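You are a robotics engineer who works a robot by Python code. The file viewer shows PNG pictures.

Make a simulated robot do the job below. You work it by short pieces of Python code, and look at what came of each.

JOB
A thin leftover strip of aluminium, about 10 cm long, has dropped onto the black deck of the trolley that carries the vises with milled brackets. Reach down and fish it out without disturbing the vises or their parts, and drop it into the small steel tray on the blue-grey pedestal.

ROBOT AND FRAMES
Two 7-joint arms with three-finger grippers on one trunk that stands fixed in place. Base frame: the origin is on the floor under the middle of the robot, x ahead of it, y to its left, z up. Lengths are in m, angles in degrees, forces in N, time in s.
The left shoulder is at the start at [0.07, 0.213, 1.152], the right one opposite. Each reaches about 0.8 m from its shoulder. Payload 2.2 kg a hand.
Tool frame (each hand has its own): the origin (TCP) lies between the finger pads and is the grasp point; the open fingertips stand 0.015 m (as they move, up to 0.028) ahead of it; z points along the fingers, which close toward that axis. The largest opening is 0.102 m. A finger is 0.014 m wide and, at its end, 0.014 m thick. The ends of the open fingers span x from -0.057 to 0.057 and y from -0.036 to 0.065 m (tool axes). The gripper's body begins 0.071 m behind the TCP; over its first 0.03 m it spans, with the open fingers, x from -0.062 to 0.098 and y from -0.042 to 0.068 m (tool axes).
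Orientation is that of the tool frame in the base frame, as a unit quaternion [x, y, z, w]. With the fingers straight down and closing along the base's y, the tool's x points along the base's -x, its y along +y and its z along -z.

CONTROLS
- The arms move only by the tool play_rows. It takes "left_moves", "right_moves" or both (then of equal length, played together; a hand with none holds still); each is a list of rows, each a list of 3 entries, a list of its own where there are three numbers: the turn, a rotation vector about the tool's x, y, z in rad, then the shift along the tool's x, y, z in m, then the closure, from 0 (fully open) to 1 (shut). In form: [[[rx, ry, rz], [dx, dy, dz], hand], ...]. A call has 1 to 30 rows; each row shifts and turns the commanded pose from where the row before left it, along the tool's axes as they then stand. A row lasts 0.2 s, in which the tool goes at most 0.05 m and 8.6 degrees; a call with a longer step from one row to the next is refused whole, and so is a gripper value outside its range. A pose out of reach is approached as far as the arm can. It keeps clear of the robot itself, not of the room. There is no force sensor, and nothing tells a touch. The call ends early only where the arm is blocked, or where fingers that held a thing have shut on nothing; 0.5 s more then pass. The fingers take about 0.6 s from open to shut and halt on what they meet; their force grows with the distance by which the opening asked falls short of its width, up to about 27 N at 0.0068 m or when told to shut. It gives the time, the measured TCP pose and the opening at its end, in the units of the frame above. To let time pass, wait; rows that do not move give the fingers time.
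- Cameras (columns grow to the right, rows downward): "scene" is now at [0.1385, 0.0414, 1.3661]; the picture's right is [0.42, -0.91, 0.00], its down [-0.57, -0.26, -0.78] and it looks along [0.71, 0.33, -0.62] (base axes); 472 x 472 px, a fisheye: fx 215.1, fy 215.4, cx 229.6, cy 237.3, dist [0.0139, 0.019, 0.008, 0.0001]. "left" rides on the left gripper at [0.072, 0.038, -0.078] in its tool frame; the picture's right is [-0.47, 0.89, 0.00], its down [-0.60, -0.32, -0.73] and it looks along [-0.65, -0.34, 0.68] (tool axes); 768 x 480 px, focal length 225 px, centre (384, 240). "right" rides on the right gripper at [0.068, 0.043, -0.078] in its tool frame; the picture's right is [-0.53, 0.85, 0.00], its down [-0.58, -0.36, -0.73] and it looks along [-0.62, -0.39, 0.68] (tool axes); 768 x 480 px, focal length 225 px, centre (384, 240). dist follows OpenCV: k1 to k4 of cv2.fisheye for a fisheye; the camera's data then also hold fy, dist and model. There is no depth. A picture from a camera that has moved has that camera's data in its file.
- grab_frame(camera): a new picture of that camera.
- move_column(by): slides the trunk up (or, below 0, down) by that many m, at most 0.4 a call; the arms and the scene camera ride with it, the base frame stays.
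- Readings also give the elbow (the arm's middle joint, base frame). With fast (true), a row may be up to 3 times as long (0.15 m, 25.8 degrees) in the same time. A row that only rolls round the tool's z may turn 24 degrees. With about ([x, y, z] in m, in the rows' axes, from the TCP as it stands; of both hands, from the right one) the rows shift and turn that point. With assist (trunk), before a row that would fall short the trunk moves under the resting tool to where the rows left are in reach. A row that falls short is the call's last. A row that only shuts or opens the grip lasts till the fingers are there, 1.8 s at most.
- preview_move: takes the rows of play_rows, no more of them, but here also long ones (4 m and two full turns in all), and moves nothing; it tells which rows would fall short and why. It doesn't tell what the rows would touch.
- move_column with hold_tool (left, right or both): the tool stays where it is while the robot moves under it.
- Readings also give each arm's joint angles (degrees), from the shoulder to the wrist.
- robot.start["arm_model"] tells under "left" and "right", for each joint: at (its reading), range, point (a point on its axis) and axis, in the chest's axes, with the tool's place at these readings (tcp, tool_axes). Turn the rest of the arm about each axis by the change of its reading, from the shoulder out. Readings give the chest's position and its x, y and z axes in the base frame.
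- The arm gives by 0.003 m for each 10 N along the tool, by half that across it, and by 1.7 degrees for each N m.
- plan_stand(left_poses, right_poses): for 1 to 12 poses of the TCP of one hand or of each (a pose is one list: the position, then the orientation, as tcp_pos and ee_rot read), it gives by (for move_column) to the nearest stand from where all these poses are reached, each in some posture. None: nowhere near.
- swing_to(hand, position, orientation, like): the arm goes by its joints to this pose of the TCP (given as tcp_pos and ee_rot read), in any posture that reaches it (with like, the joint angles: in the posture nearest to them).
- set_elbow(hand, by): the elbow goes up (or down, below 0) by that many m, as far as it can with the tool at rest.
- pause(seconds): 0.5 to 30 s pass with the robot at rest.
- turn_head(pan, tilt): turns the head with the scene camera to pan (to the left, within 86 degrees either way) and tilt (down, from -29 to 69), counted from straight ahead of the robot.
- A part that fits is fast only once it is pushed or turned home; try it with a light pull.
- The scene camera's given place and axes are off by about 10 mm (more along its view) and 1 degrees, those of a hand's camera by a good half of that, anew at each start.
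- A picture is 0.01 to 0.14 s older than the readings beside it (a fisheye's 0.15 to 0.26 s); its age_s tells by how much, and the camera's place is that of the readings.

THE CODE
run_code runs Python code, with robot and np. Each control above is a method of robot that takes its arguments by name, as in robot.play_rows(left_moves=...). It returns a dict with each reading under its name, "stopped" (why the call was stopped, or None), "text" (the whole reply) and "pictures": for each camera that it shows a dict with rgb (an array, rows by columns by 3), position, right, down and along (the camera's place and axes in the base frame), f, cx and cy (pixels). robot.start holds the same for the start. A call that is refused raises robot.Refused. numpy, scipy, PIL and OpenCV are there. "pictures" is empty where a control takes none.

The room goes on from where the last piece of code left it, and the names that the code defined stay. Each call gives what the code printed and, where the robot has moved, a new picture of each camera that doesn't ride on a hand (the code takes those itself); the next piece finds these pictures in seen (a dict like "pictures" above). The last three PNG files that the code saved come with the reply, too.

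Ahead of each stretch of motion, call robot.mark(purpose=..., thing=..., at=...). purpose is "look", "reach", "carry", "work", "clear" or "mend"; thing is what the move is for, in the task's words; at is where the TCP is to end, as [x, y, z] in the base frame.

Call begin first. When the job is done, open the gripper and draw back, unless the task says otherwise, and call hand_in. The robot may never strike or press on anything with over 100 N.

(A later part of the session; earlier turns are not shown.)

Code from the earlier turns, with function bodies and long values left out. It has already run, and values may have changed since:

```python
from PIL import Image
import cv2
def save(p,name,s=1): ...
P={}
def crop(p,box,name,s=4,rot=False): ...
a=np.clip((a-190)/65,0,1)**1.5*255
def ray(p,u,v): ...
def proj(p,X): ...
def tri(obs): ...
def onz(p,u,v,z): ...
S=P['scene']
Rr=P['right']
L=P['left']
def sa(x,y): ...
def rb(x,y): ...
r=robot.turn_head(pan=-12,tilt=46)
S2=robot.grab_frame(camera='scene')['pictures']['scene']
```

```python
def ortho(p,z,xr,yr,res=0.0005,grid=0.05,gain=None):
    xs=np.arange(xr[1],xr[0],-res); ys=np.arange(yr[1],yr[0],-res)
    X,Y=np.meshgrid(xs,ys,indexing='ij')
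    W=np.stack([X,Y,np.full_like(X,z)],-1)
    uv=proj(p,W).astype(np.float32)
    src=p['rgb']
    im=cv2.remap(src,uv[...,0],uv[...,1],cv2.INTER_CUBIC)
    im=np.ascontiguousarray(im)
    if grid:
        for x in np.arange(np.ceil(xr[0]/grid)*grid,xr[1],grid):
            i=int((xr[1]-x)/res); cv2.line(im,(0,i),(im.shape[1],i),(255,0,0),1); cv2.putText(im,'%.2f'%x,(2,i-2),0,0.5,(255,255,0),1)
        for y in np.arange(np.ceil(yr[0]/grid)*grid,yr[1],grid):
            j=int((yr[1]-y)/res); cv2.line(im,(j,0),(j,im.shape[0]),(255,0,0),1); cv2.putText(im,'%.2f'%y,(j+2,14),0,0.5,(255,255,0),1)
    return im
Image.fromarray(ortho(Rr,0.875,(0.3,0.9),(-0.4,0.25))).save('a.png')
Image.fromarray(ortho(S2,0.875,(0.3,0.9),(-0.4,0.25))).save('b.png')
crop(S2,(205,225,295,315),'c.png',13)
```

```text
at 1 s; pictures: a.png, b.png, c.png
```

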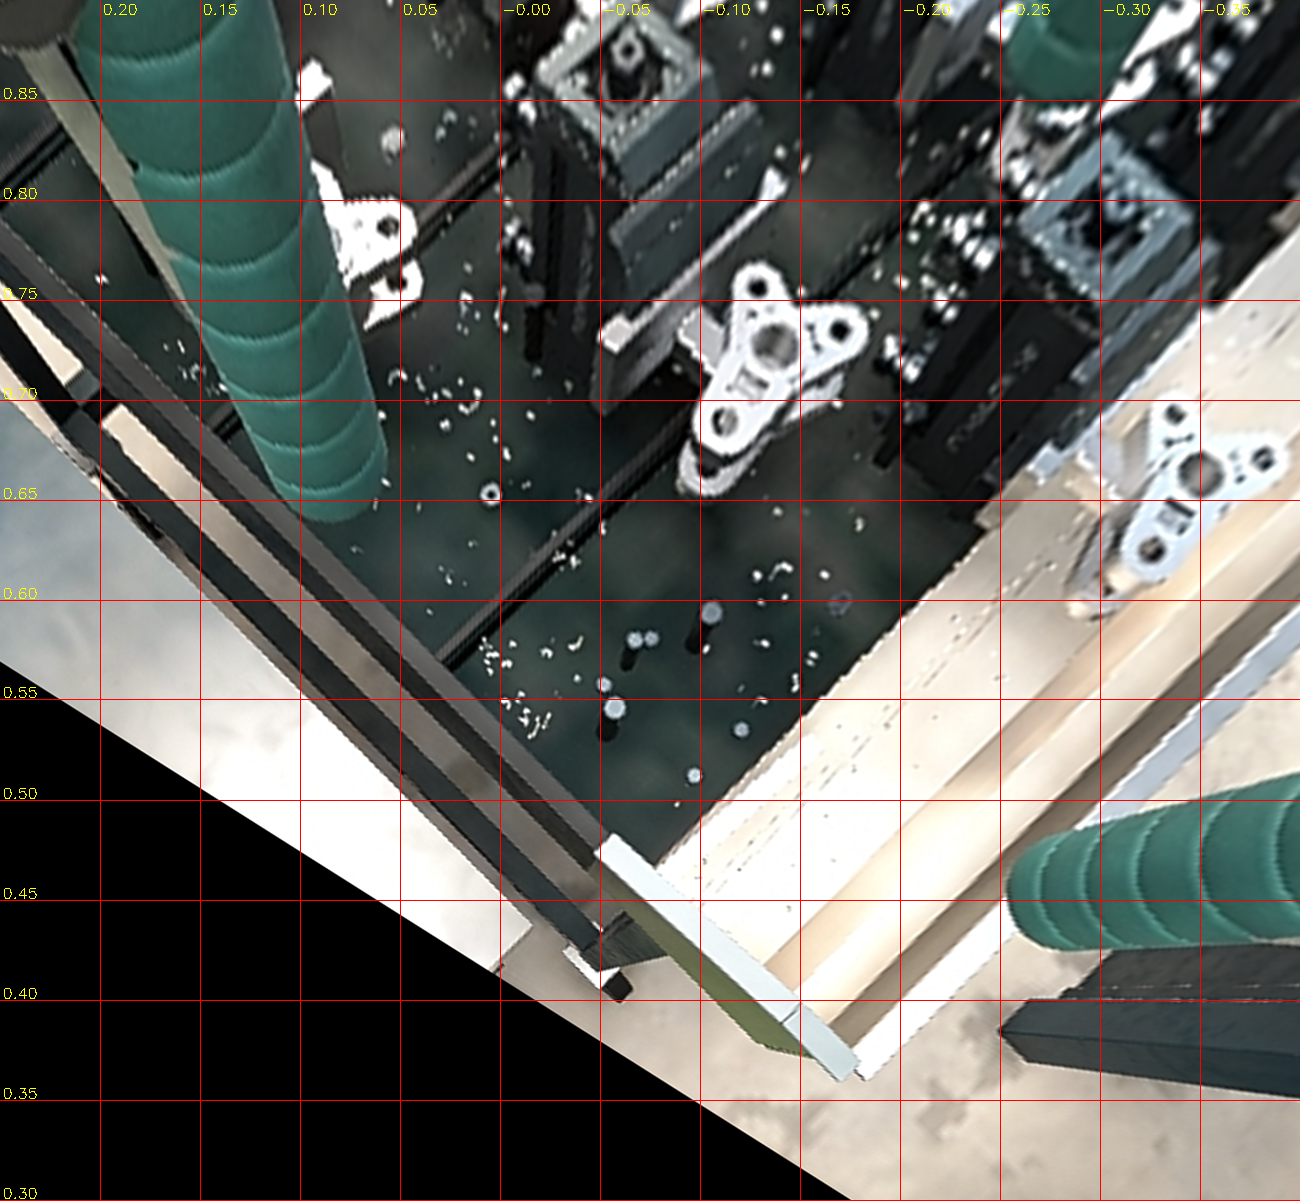

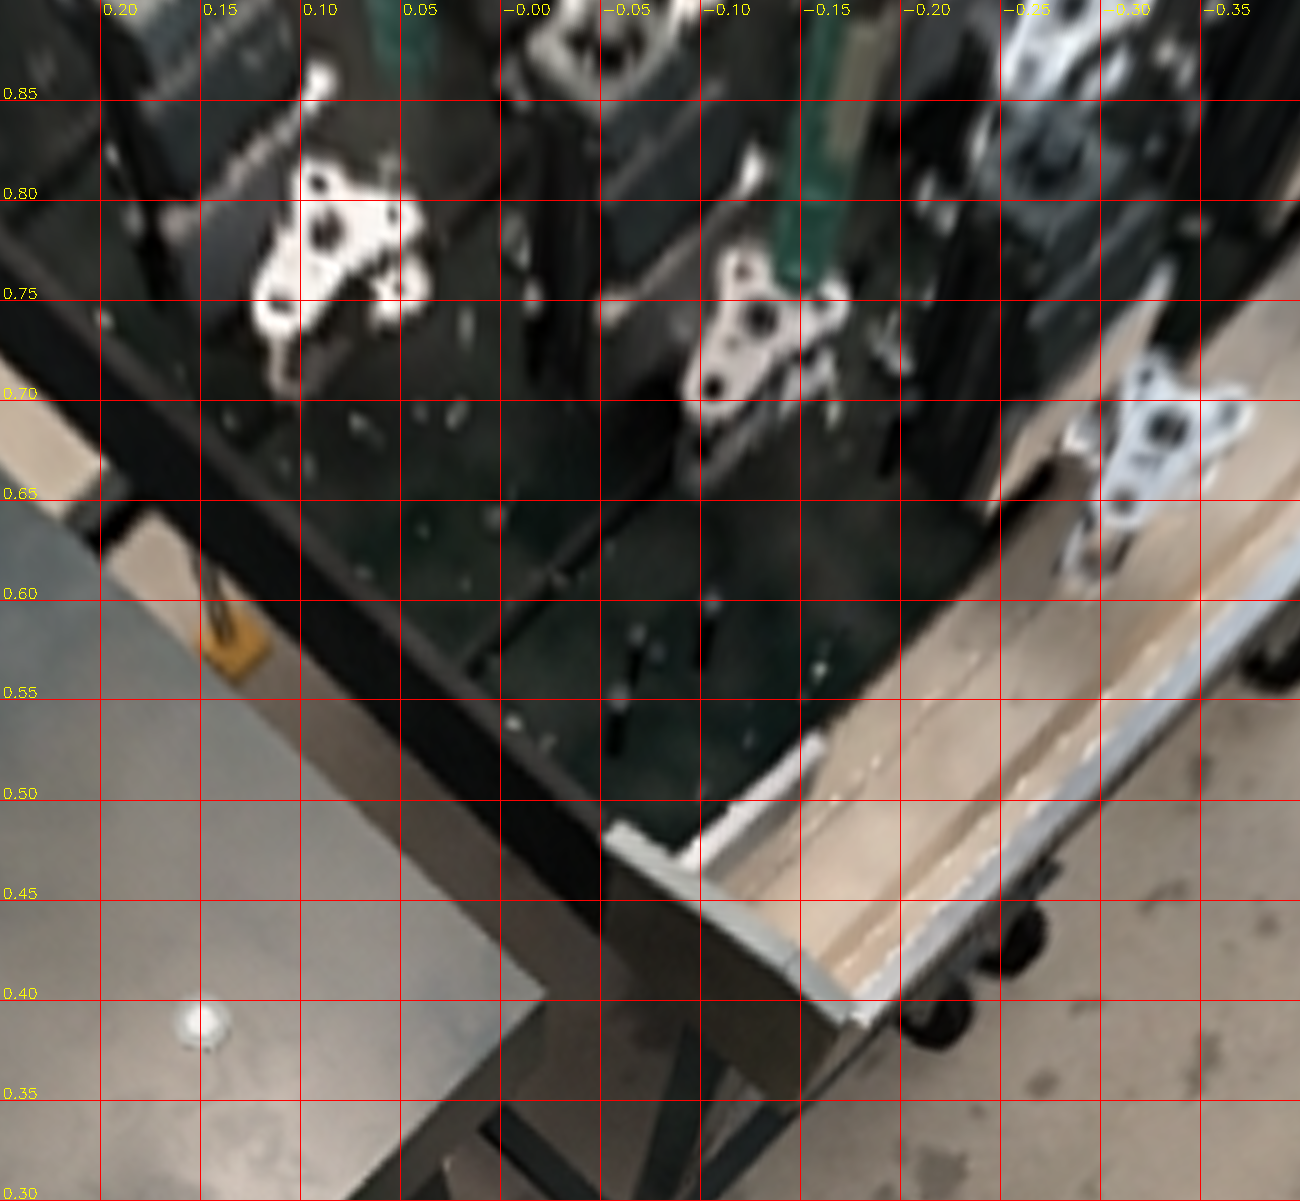

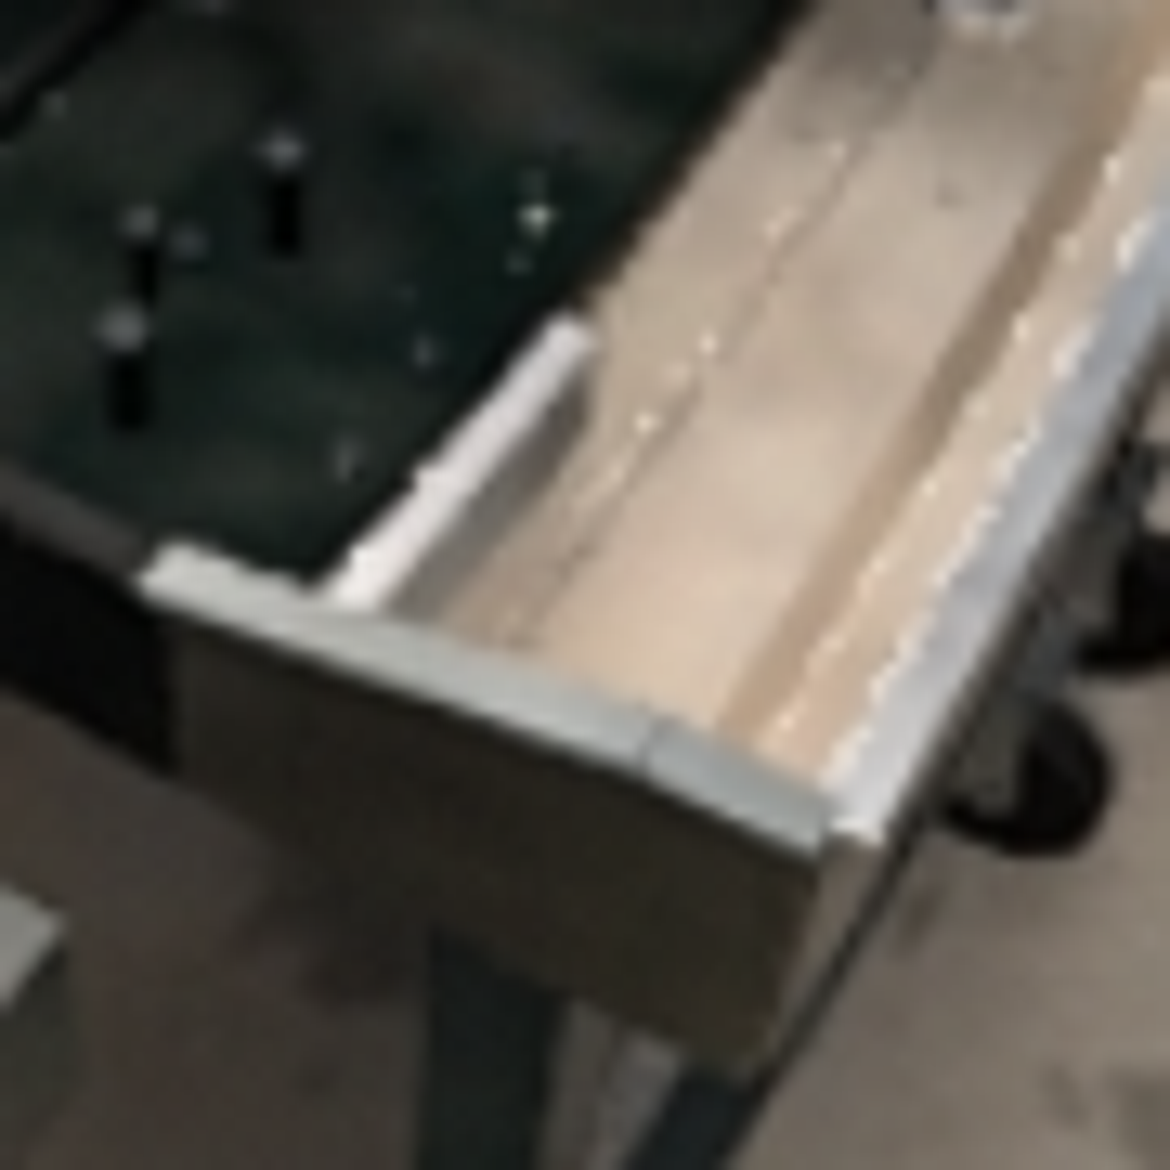

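```python
crop(S,(135,215,205,280),'a.png',14)
crop(S2,(20,235,90,305),'b.png',14)
crop(L,(430,45,630,215),'c.png',5)
```

```text
at 1 s; pictures: a.png, b.png, c.png
```

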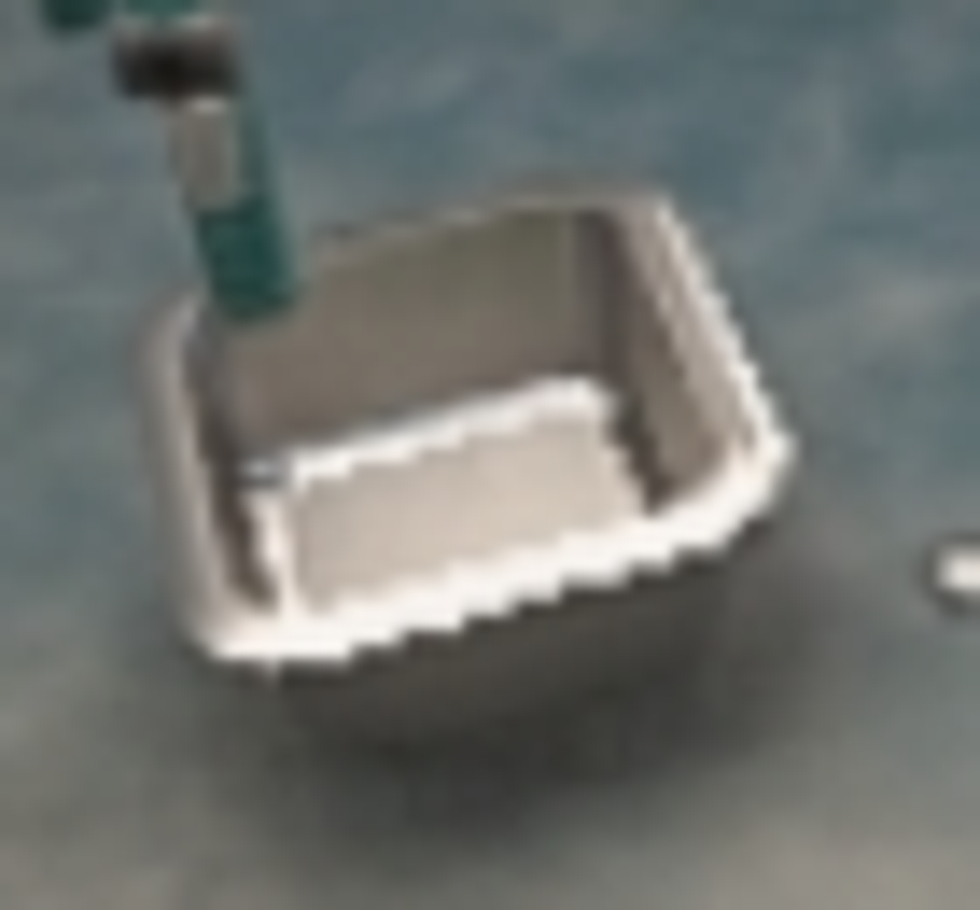

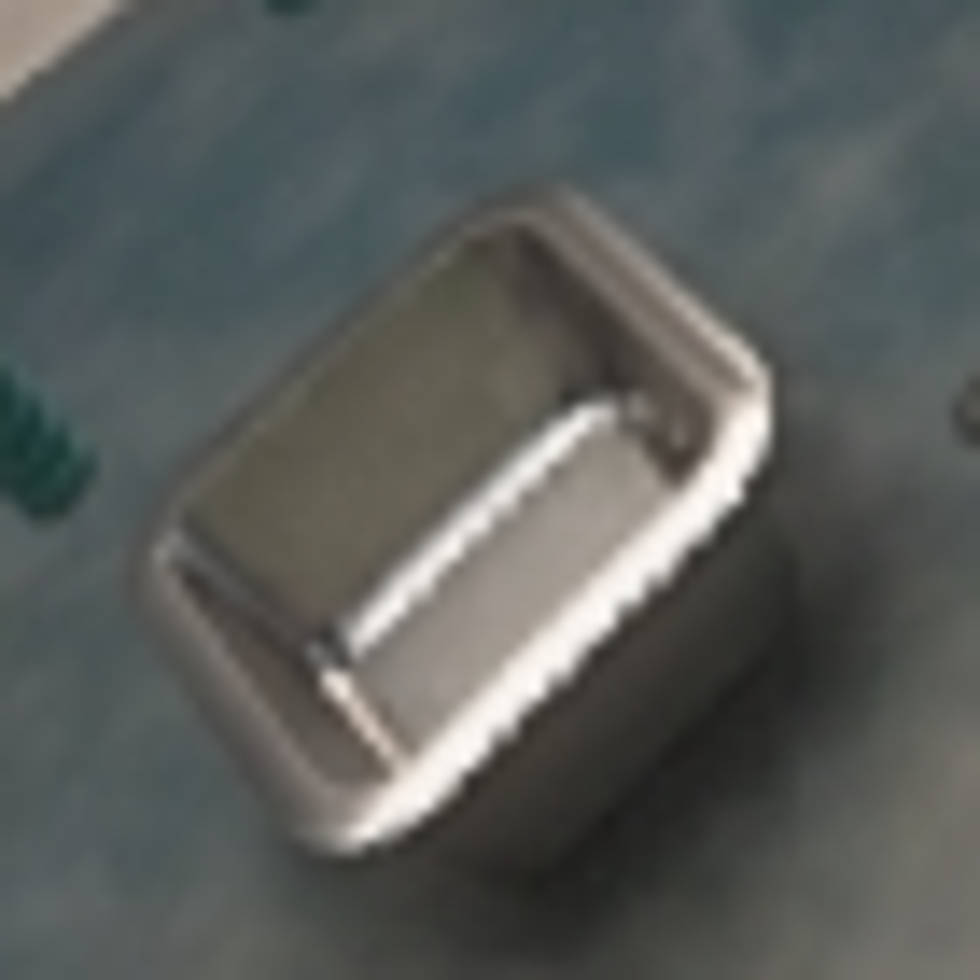

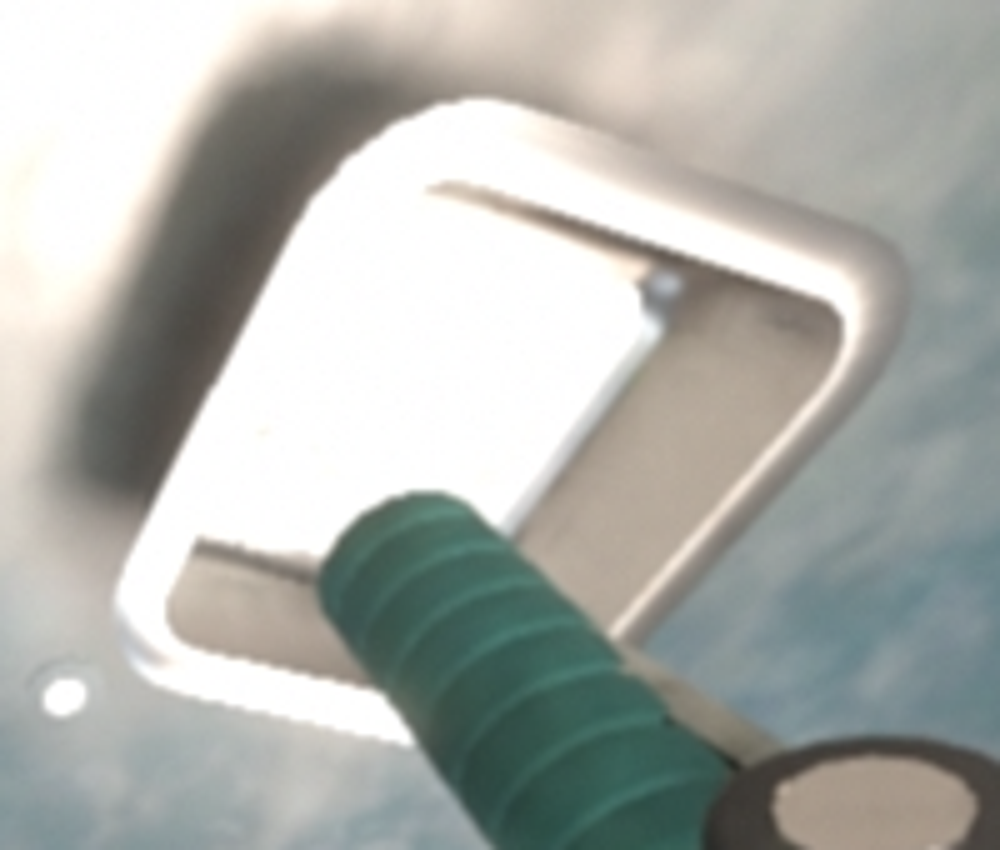

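```python
def A(x,y):return (S,135+x/14-.5,215+y/14-.5)
def B(x,y):return (S2,20+x/14-.5,235+y/14-.5)
def C(x,y):return (L,430+x/5-.5,45+y/5-.5)
print('floor corner',tri([A(262,472),B(325,655),C(660,288)]))
print('near-left',tri([A(205,650),B(335,850),C(465,100)]))
print('far-left',tri([A(150,320),B(135,560),C(900,260)]))
print('near-right',tri([A(790,465),B(770,395),C(122,650)]))
ims=[ortho(p,0.855,(0.38,0.70),(0.32,0.64),res=0.0007) for p in (S,S2,L)]
Image.fromarray(np.hstack(ims)).save('a.png')
```

```text
floor corner (array([0.5697, 0.5808, 0.8205]), [0.0038, 0.0048, 0.0063])
near-left (array([0.4894, 0.5252, 0.845 ]), [0.0039, 0.0044, 0.0044])
far-left (array([0.5655, 0.6079, 0.8695]), [0.004, 0.0038, 0.0031])
near-right (array([0.5905, 0.4091, 0.8671]), [0.0045, 0.0031, 0.0022])
at 1 s; pictures: a.png
```

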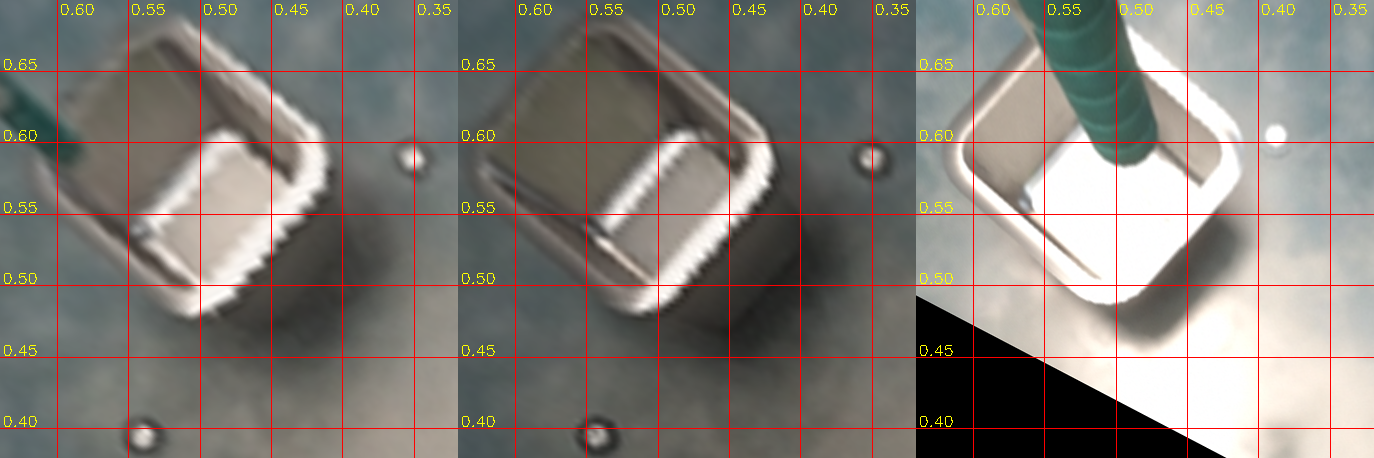

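```python
from scipy.spatial.transform import Rotation as Rot, Slerp
def Rdown(yaw,tilt=0,tilt_az=0):
    # tool x points to azimuth yaw; fingers lean by tilt towards azimuth tilt_az
    a=np.radians(yaw);x=np.array([np.cos(a),np.sin(a),0]);z=np.array([0,0,-1.]);y=np.cross(z,x)
    R=Rot.from_matrix(np.stack([x,y,z],1))
    b=np.radians(tilt_az);ax=np.cross(z,[np.cos(b),np.sin(b),0])
    return Rot.from_rotvec(ax*np.radians(tilt))*R
def rows_from(p0,R0,poses):
    rows=[];p=np.array(p0,float);R=R0
    for q,Q,h in poses:
        rows.append([(R.inv()*Q).as_rotvec().tolist(),R.inv().apply(np.array(q)-p).tolist(),float(h)])
        p=np.array(q,float);R=Q
    return rows
def ease(t): return t*t*(3-2*t)
def line(p0,R0,h0,p1,R1,h1,n,ctrl=None):
    s=Slerp([0,1],Rot.concatenate([R0,R1]));out=[]
    pts=[np.array(p0,float)]+[np.array(c,float) for c in (ctrl or [])]+[np.array(p1,float)]
    for i in range(1,n+1):
        t=ease(i/n);q=pts
        while len(q)>1:q=[(1-t)*a+t*b for a,b in zip(q[:-1],q[1:])]
        out.append((q[0],s(t),h0+(h1-h0)*t))
    return out
st=r
def pose(st,h):return np.array(st[h+'_tcp_pos']),Rot.from_quat(st[h+'_ee_rot'])
pl,Rl=pose(st,'left');pr,RR=pose(st,'right')
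for yaw in (130,-50):
    ps=[list([0.50,-0.125,z])+Rdown(yaw).as_quat().tolist() for z in (0.88,1.0)]
    print(yaw,robot.plan_stand(left_poses=ps)['text'])
for yaw,t in ((135,0),(135,15),(180,15),(225,15)):
    print('tray',yaw,t,robot.plan_stand(left_poses=[[0.585,0.515,0.86]+Rdown(yaw,t,30).as_quat().tolist()])['text'])
print('air gun',tri([(S2,438,200),(Rr,50,325)]))
print('coil',tri([(S2,384,283),(Rr,176,186)]))
```

```text
130 by: None
-50 by: None
tray 135 0 by: None
tray 135 15 by: -0.1
tray 180 15 by: -0.1
tray 225 15 by: -0.1
air gun (array([ 0.4294, -0.813 ,  1.0567]), [0.0134, 0.0134])
coil (array([ 0.3975, -0.8017,  0.6092]), [0.0084, 0.0084])
at 1 s; pictures: scene
```

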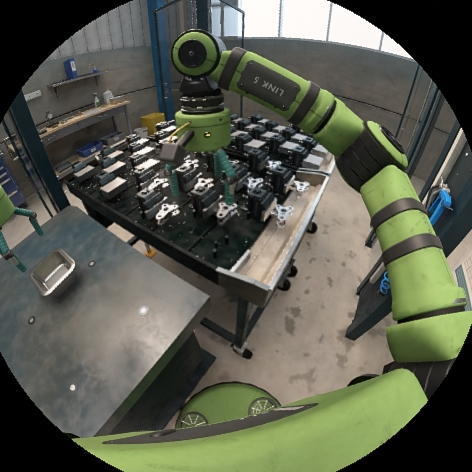

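```python
from scipy.optimize import least_squares
AM=robot.start['arm_model']
def fk(h,q,chest=np.array([-0.0011,0.0007,1.1526]),full=False):
    m=AM[h];R=np.eye(3);t=np.zeros(3);pts=[]
    for i in range(7):
        p=np.array(m['point'][i]);a=np.array(m['axis'][i]);a=a/np.linalg.norm(a)
        pts.append(R@p+t+chest)
        Ri=cv2.Rodrigues(a*np.radians(q[i]-m['at'][i]))[0]
        t=R@(p-Ri@p)+t;R=R@Ri
    T=np.array(m['tool_axes']).T
    out=(R@np.array(m['tcp'])+t+chest,R@T)
    return out+(pts,) if full else out
def ik(h,p,R,q0,chest=np.array([-0.0011,0.0007,1.1526]),marg=3):
    rg=np.array(AM[h]['range']);Rm=R.as_matrix()
    lo=rg[:,0]+marg;hi=rg[:,1]-marg;q0=np.clip(q0,lo+.01,hi-.01)
    def f(q):
        a,b=fk(h,q,chest)
        return np.r_[(a-p)*10,Rot.from_matrix(Rm.T@b).as_rotvec()*2,(q-q0)*1e-5]
    s=least_squares(f,q0,bounds=(lo,hi),max_nfev=60,x_scale=50)
    return s.x,np.linalg.norm(s.fun[:6])
rng=np.random.default_rng(0)
for yaw in (130,-50):
    for k in range(5):
        q0=np.array(AM['left']['at']) if k==0 else rng.uniform(*np.array(AM['left']['range']).T)
        q,e=ik('left',np.array([0.5,-0.125,0.88]),Rdown(yaw),q0)
        print(yaw,q.round(0),round(e,4),fk('left',q,full=True)[2][3])
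m=AM['left'];pp=np.array(m['point']);print(np.linalg.norm(pp[3]-pp[1]),np.linalg.norm(pp[5]-pp[3]))
print(robot.preview_move(left_moves=rows_from(pl,Rl,[([0.5,-0.125,1.0],Rdown(130),0.4),([0.5,-0.125,0.88],Rdown(130),0.4)]),right_moves=rows_from(pr,RR,[([0.33,-0.42,1.1],Rdown(230),0),([0.33,-0.42,1.1],Rdown(230),0)]))['text'])
```

```text
130 [-63. 144.  55. 120.  95. -33.  29.] 2.1459 [0.3061 0.3722 1.255 ]
130 [ 108.  -20. -144.   54.  -25.   57.  169.] 0.3653 [0.3406 0.095  1.2144]
130 [ 167.  144.  144.  140. -161.   51. -169.] 3.1055 [0.0345 0.3776 0.8999]
130 [  82.  -20.  144.    5. -121.  -88.  -36.] 1.3325 [0.3526 0.1268 1.0917]
130 [-63. 144.  50. 112. -53.  28. 169.] 2.2465 [0.3063 0.3736 1.2526]
-50 [-63. 144.  50. 112. 127. -28. 169.] 2.2465 [0.3063 0.3736 1.2526]
-50 [  82.  -20.  144.    5. -121.  -88.  144.] 1.3317 [0.3526 0.1268 1.0917]
-50 [ 139.  -20. -144.  102. -161.  -15. -169.] 2.0118 [0.2675 0.095  1.3481]
-50 [ 139.  -20. -144.  102. -161.  -15. -169.] 2.0118 [0.2675 0.095  1.3481]
-50 [ 139.  -20. -144.  102. -161.  -15. -169.] 2.0118 [0.2675 0.095  1.3481]
0.3029910229693282 0.2798617337186347
left hand would fall short: row 1, 2 (row 1: joint 1, 2 at its end (1 is at the shoulder); short by 0.255 m and 26.0 degrees; another posture of the arm reaches the last pose; with assist the robot looks for a place from which the rows are in reach)
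right hand would fall short: row 1, 2 (row 1: joint 6, 7 at its end (1 is at the shoulder); short by 0.09 m and 11.0 degrees; another posture of the arm reaches the last pose; with assist the robot looks for a place from which the rows are in reach)
at 1 s; pictures: scene
```

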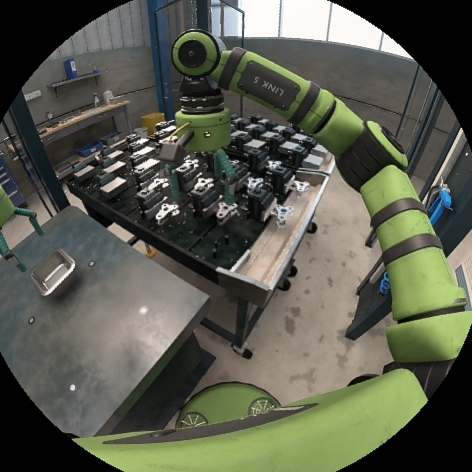

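```python
import time
def search(h,p,R,n=25,chest=np.array([-0.0011,0.0007,1.1526])):
    out=[]
    for k in range(n):
        rg=np.array(AM[h]['range']);q0=rng.uniform(*rg.T);q0[0]=rng.uniform(40,140);q0[1]=rng.uniform(-20,40);q0[3]=rng.uniform(20,90);q0[2]=rng.uniform(0,130)*(1 if h=='left' else -1)
        q,e=ik(h,np.array(p),R,q0,chest)
        if e<0.003: out.append(q)
    return out
for yaw in (130,-50):
    for q in search('left',[0.5,-0.125,0.88],Rdown(yaw),14):
        print(yaw,q.round(0),fk('left',q,full=True)[2][3])
```

```text
130 [  65.  -19.  -55.   49.   43. -103.    5.] [0.3271 0.0912 1.0523]
130 [  85.  -15.  -96.   49.  -91.   83. -166.] [0.3524 0.1107 1.1254]
130 [  88.  -15. -102.   49.  -84.   80. -166.] [0.3527 0.1089 1.1375]
130 [  79.  -15.  -84.   49. -104.   90. -167.] [0.3492 0.1107 1.1021]
130 [  65.  -20.  -53.   49.   41. -103.    5.] [0.3251 0.0891 1.0499]
-50 [  81.  -14.  -88.   49.   81.  -88. -167.] [0.3506 0.1111 1.1094]
at 1 s; pictures: none, as the robot has not moved
```

```python
def campose(h,p,R):
    c={'right':([0.068,0.043,-0.078],P['right'],'right'),'left':([0.072,0.038,-0.078],P['left'],'left')}[h]
    p0,R0=pose(robot.start,h);pc=c[1];D=R*R0.inv()
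    return dict(position=np.array(p)+D.apply(pc['position']-p0),right=D.apply(pc['right']),down=D.apply(pc['down']),along=D.apply(pc['along']),f=225.,cx=384.,cy=240.)
for tgt,yaw in (([0.35,-0.37,1.05],180),([0.35,-0.37,1.05],170),([0.33,-0.35,1.03],175),([0.33,-0.35,1.03],165)):
    ps=line(pr,RR,0,tgt,Rdown(yaw),0,12)
    print(tgt,yaw,robot.preview_move(right_moves=rows_from(pr,RR,ps))['text'],proj(campose('right',tgt,Rdown(yaw)),[[0.528,-0.159,0.88],[0.46,-0.08,0.88]]))
qa=np.array(AM['left']['at'])
qb,e=ik('left',np.array([0.495,-0.115,1.02]),Rdown(130),np.array([85,-15,-84,49,76,-95,13.]));print(qb,e)
for t in np.linspace(0,1,11):
    p,R,pts=fk('left',qa+(qb-qa)*t,full=True);print(round(t,1),p,R[:,2],pts[3])
```

```text
[0.35, -0.37, 1.05] 180 every row is in reach [[625.3995 151.3205]
 [759.5541  31.8985]]
[0.35, -0.37, 1.05] 170 every row is in reach [[666.3881 103.6344]
 [834.0993 -77.8334]]
[0.33, -0.35, 1.03] 175 every row is in reach [[634.4947 163.448 ]
 [773.0608  37.7605]]
[0.33, -0.35, 1.03] 165 every row is in reach [[679.6702 115.6071]
 [854.6258 -75.3874]]
[  92.3007  -12.7983  -74.2381   53.2378   82.5603 -103.5307   15.4617] 2.561353526484128e-06
0.0 [0.4377 0.3628 1.1096] [ 0.0005  0.0002 -1.    ] [0.1725 0.4514 1.3098]
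0.1 [0.4172 0.4447 1.095 ] [ 0.0808 -0.1261 -0.9887] [0.1242 0.4908 1.2627]
0.2 [0.4001 0.4874 1.0465] [ 0.1333 -0.2782 -0.9512] [0.0989 0.5122 1.1971]
0.3 [0.4027 0.4832 0.9814] [ 0.1467 -0.441  -0.8854] [0.1025 0.5139 1.1257]
0.4 [0.4282 0.4333 0.9225] [ 0.1073 -0.588  -0.8017] [0.1344 0.4958 1.0625]
0.5 [0.4669 0.3476 0.8879] [ 0.0117 -0.6868 -0.7267] [0.1877 0.459  1.0198]
0.6 [0.5032 0.241  0.8841] [-0.1207 -0.7087 -0.6951] [0.2508 0.4063 1.0052]
0.7 [0.5244 0.1303 0.906 ] [-0.243  -0.6374 -0.7312] [0.3099 0.3414 1.0204]
0.8 [0.5263 0.0295 0.9418] [-0.2928 -0.4761 -0.8292] [0.3523 0.2689 1.0604]
0.9 [ 0.5137 -0.0528  0.9811] [-0.2168 -0.2496 -0.9438] [0.3689 0.1935 1.1152]
1.0 [ 0.495 -0.115  1.02 ] [-0. -0. -1.] [0.3563 0.1202 1.1719]
at 1 s; pictures: scene
```

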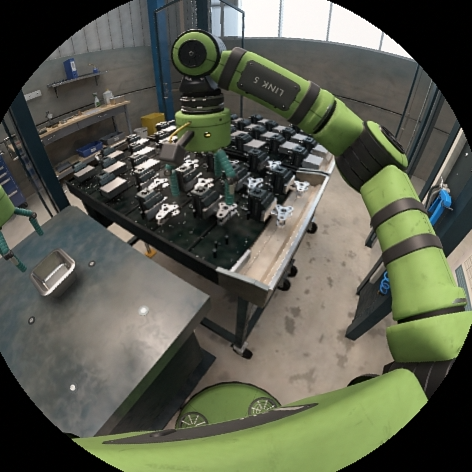

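```python
for tgt,yaw in (([0.32,-0.36,1.05],190),([0.32,-0.36,1.05],200),([0.30,-0.34,1.08],190),([0.30,-0.34,1.08],200),([0.33,-0.36,1.10],200),([0.33,-0.36,1.10],210)):
    ps=line(pr,RR,0,tgt,Rdown(yaw),0,12)
    print(tgt,yaw,robot.preview_move(right_moves=rows_from(pr,RR,ps))['text'],proj(campose('right',tgt,Rdown(yaw)),[[0.528,-0.159,0.88],[0.46,-0.08,0.88]]).round().tolist())
```

```text
[0.32, -0.36, 1.05] 190 every row is in reach [[575.0, 206.0], [671.0, 138.0]]
[0.32, -0.36, 1.05] 200 every row is in reach [[541.0, 229.0], [625.0, 182.0]]
[0.3, -0.34, 1.08] 190 every row is in reach [[547.0, 207.0], [623.0, 149.0]]
[0.3, -0.34, 1.08] 200 every row is in reach [[517.0, 227.0], [586.0, 185.0]]
[0.33, -0.36, 1.1] 200 every row is in reach [[529.0, 204.0], [602.0, 155.0]]
[0.33, -0.36, 1.1] 210 every row is in reach [[502.0, 221.0], [568.0, 187.0]]
at 1 s; pictures: scene
```

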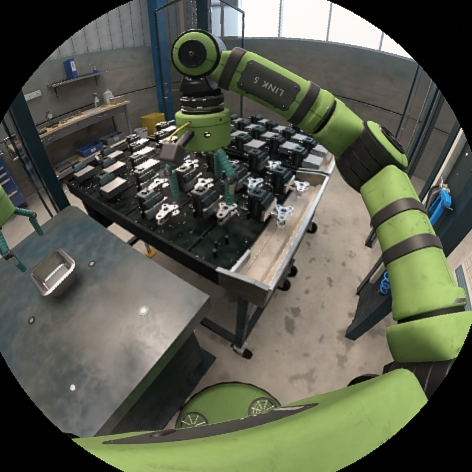

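```python
tgt=[0.35,-0.37,1.08];yaw=187
print(proj(campose('right',tgt,Rdown(yaw)),[[0.528,-0.159,0.88],[0.46,-0.08,0.88]]).round().tolist())
robot.mark(purpose="clear",thing="room over the strip of aluminium for the left hand",at=tgt)
st=robot.play_rows(right_moves=rows_from(pr,RR,line(pr,RR,0,tgt,Rdown(yaw),0,11)))
print(st['text'])
R2=robot.grab_frame(camera='right')['pictures']['right']
S3=robot.grab_frame(camera='scene')['pictures']['scene']
save(R2,'a.png',2)
crop(R2,(560,20,768,190),'b.png',6)
crop(S3,(60,80,360,320),'c.png',4.5)
```

```text
[[585.0, 165.0], [687.0, 79.0]]
time_s: 4.1
left_tcp_pos: [0.4397, 0.362, 1.1092]
left_ee_rot: [-0.001, 1.0, 0.0, 0.0]
left_opening: 0.1001
left_joint angles: [-26.1, 125.2, 33.9, 95.5, 121.3, -89.7, 23.6]
left_elbow: [0.1728, 0.4498, 1.3072]
right_tcp_pos: [0.3483, -0.3724, 1.0817]
right_ee_rot: [-0.062, 0.998, 0.001, 0.003]
right_opening: 0.0995
right_joint angles: [115.2, 82.4, -87.8, 117.5, -73.8, 112.0, -148.8]
right_elbow: [0.1325, -0.5071, 1.1838]
right joints allow a turn about the tool's z of: [320.0, -20.0]
trunk travel left (down, up): [-0.69, 0.25]
chest position: [-0.0011, 0.0006, 1.1524]
chest axes: [[1.0, 0.0, 0.0], [0.0, 1.0, 0.0001], [0.0, -0.0001, 1.0]]
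head pan, tilt: [-12.0, 46.0]
at 4 s; pictures: scene, a.png, b.png, c.png
```

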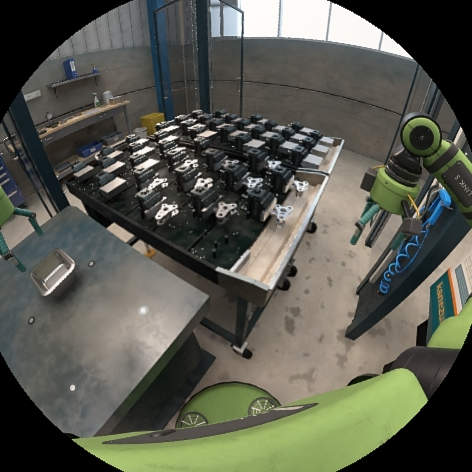

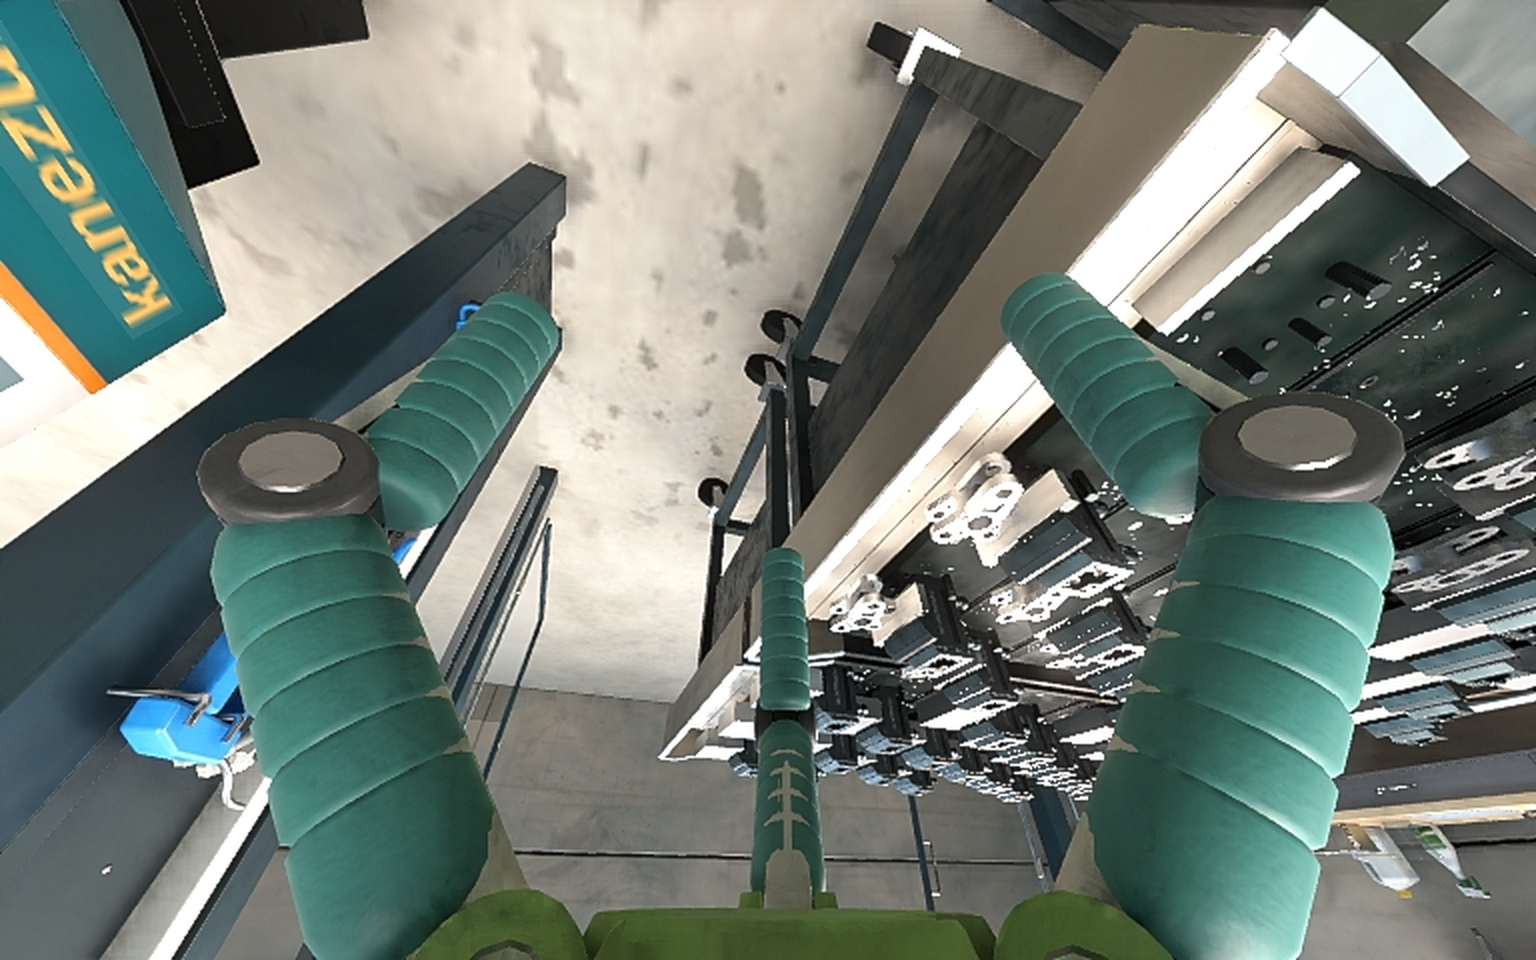

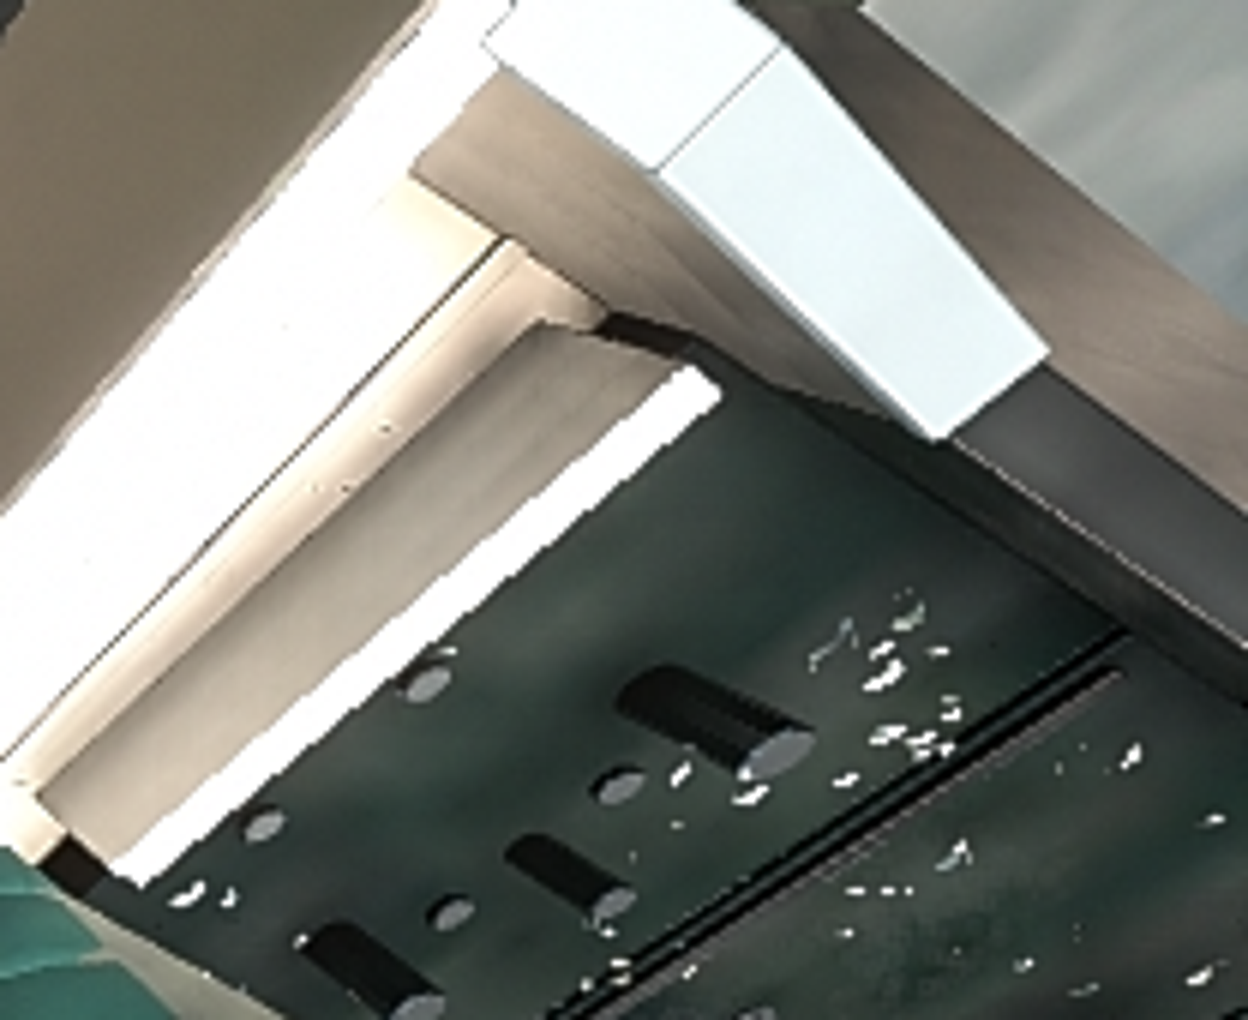

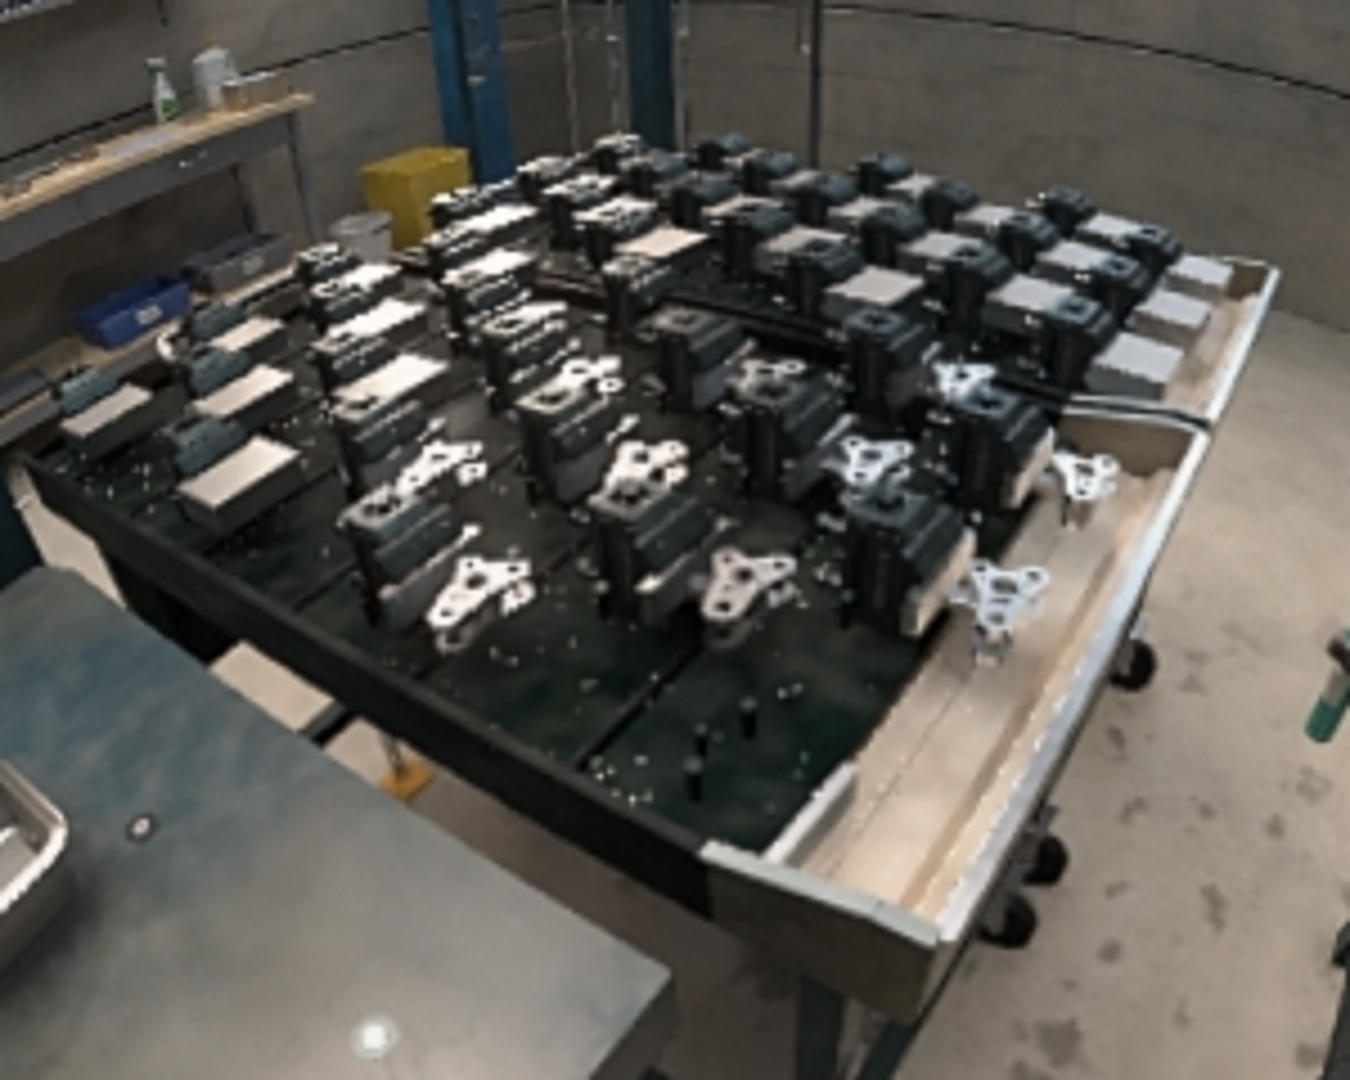

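```python
def r2(x,y):return (R2,560+x/6-.5,20+y/6-.5)
def s2(x,y):return (S2,205+x/13-.5,225+y/13-.5)
F={
'rimc_in':[rb(670,252),r2(936,440),sa(315,435),s2(178,543)],
'rimc_out':[rb(690,147),r2(1048,353),sa(262,472),s2(138,582)],
'pin1':[rb(862,607),r2(780,752),sa(345,197),s2(122,328)],
'pin3':[rb(762,952),r2(418,1010),sa(577,88),s2(282,148)],
'dot1':[rb(558,563),r2(428,683)],
'dot2':[rb(523,746),r2(264,825)],
'dot3':[rb(864,821),r2(453,912)],
'far_top_out':[rb(312,822),r2(108,870),sa(800,415),s2(597,340)],
'far_top_in':[rb(372,836),r2(140,888),sa(772,383),s2(562,313)],
'kink_in':[(Rr,577/2-.5,158/2-.5),r2(657,173),sa(722,862),s2(660,722)],
'kink_out':[(Rr,575/2-.5,130/2-.5),r2(785,46),sa(683,892),s2(635,770)],
}
for k,v in F.items():print(k,tri(v[:2]),tri(v))
crop(R2,(555,55,700,180),'a.png',9)
```

```text
rimc_in (array([ 0.4806, -0.0548,  0.8911]), [0.0005, 0.0005]) (array([ 0.4784, -0.0587,  0.8944]), [0.0047, 0.0003, 0.0045, 0.0026])
rimc_out (array([ 0.4711, -0.0454,  0.8916]), [0.0005, 0.0005]) (array([ 0.4688, -0.0496,  0.8948]), [0.0049, 0.0005, 0.0048, 0.0014])
pin1 (array([ 0.5395, -0.0551,  0.8928]), [0.0005, 0.0005]) (array([ 0.5375, -0.0574,  0.8944]), [0.0029, 0.0008, 0.003, 0.0021])
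pin3 (array([ 0.5859, -0.1012,  0.8912]), [0.0006, 0.0006]) (array([ 0.5839, -0.1032,  0.8934]), [0.0029, 0.0002, 0.0039, 0.0016])
dot1 (array([ 0.516 , -0.1002,  0.8643]), [0.0005, 0.0005]) (array([ 0.516 , -0.1002,  0.8643]), [0.0005, 0.0005])
dot2 (array([ 0.5398, -0.1246,  0.8639]), [0.0007, 0.0007]) (array([ 0.5398, -0.1246,  0.8639]), [0.0007, 0.0007])
dot3 (array([ 0.5865, -0.078 ,  0.864 ]), [0.0005, 0.0005]) (array([ 0.5865, -0.078 ,  0.864 ]), [0.0005, 0.0005])
far_top_out (array([ 0.5269, -0.1626,  0.8754]), [0.001, 0.001]) (array([ 0.5259, -0.1639,  0.8781]), [0.0029, 0.0004, 0.005, 0.0025])
far_top_in (array([ 0.5352, -0.1551,  0.8752]), [0.0012, 0.0012]) (array([ 0.5337, -0.1571,  0.8784]), [0.0037, 0.0001, 0.0043, 0.0011])
kink_in (array([ 0.4005, -0.1341,  0.9166]), [0.0009, 0.0009]) (array([ 0.3995, -0.1372,  0.9197]), [0.0044, 0.0003, 0.0052, 0.0015])
kink_out (array([ 0.3911, -0.1246,  0.917 ]), [0.0007, 0.0007]) (array([ 0.39  , -0.1289,  0.9214]), [0.0059, 0.0004, 0.0065, 0.0018])
at 4 s; pictures: a.png
```

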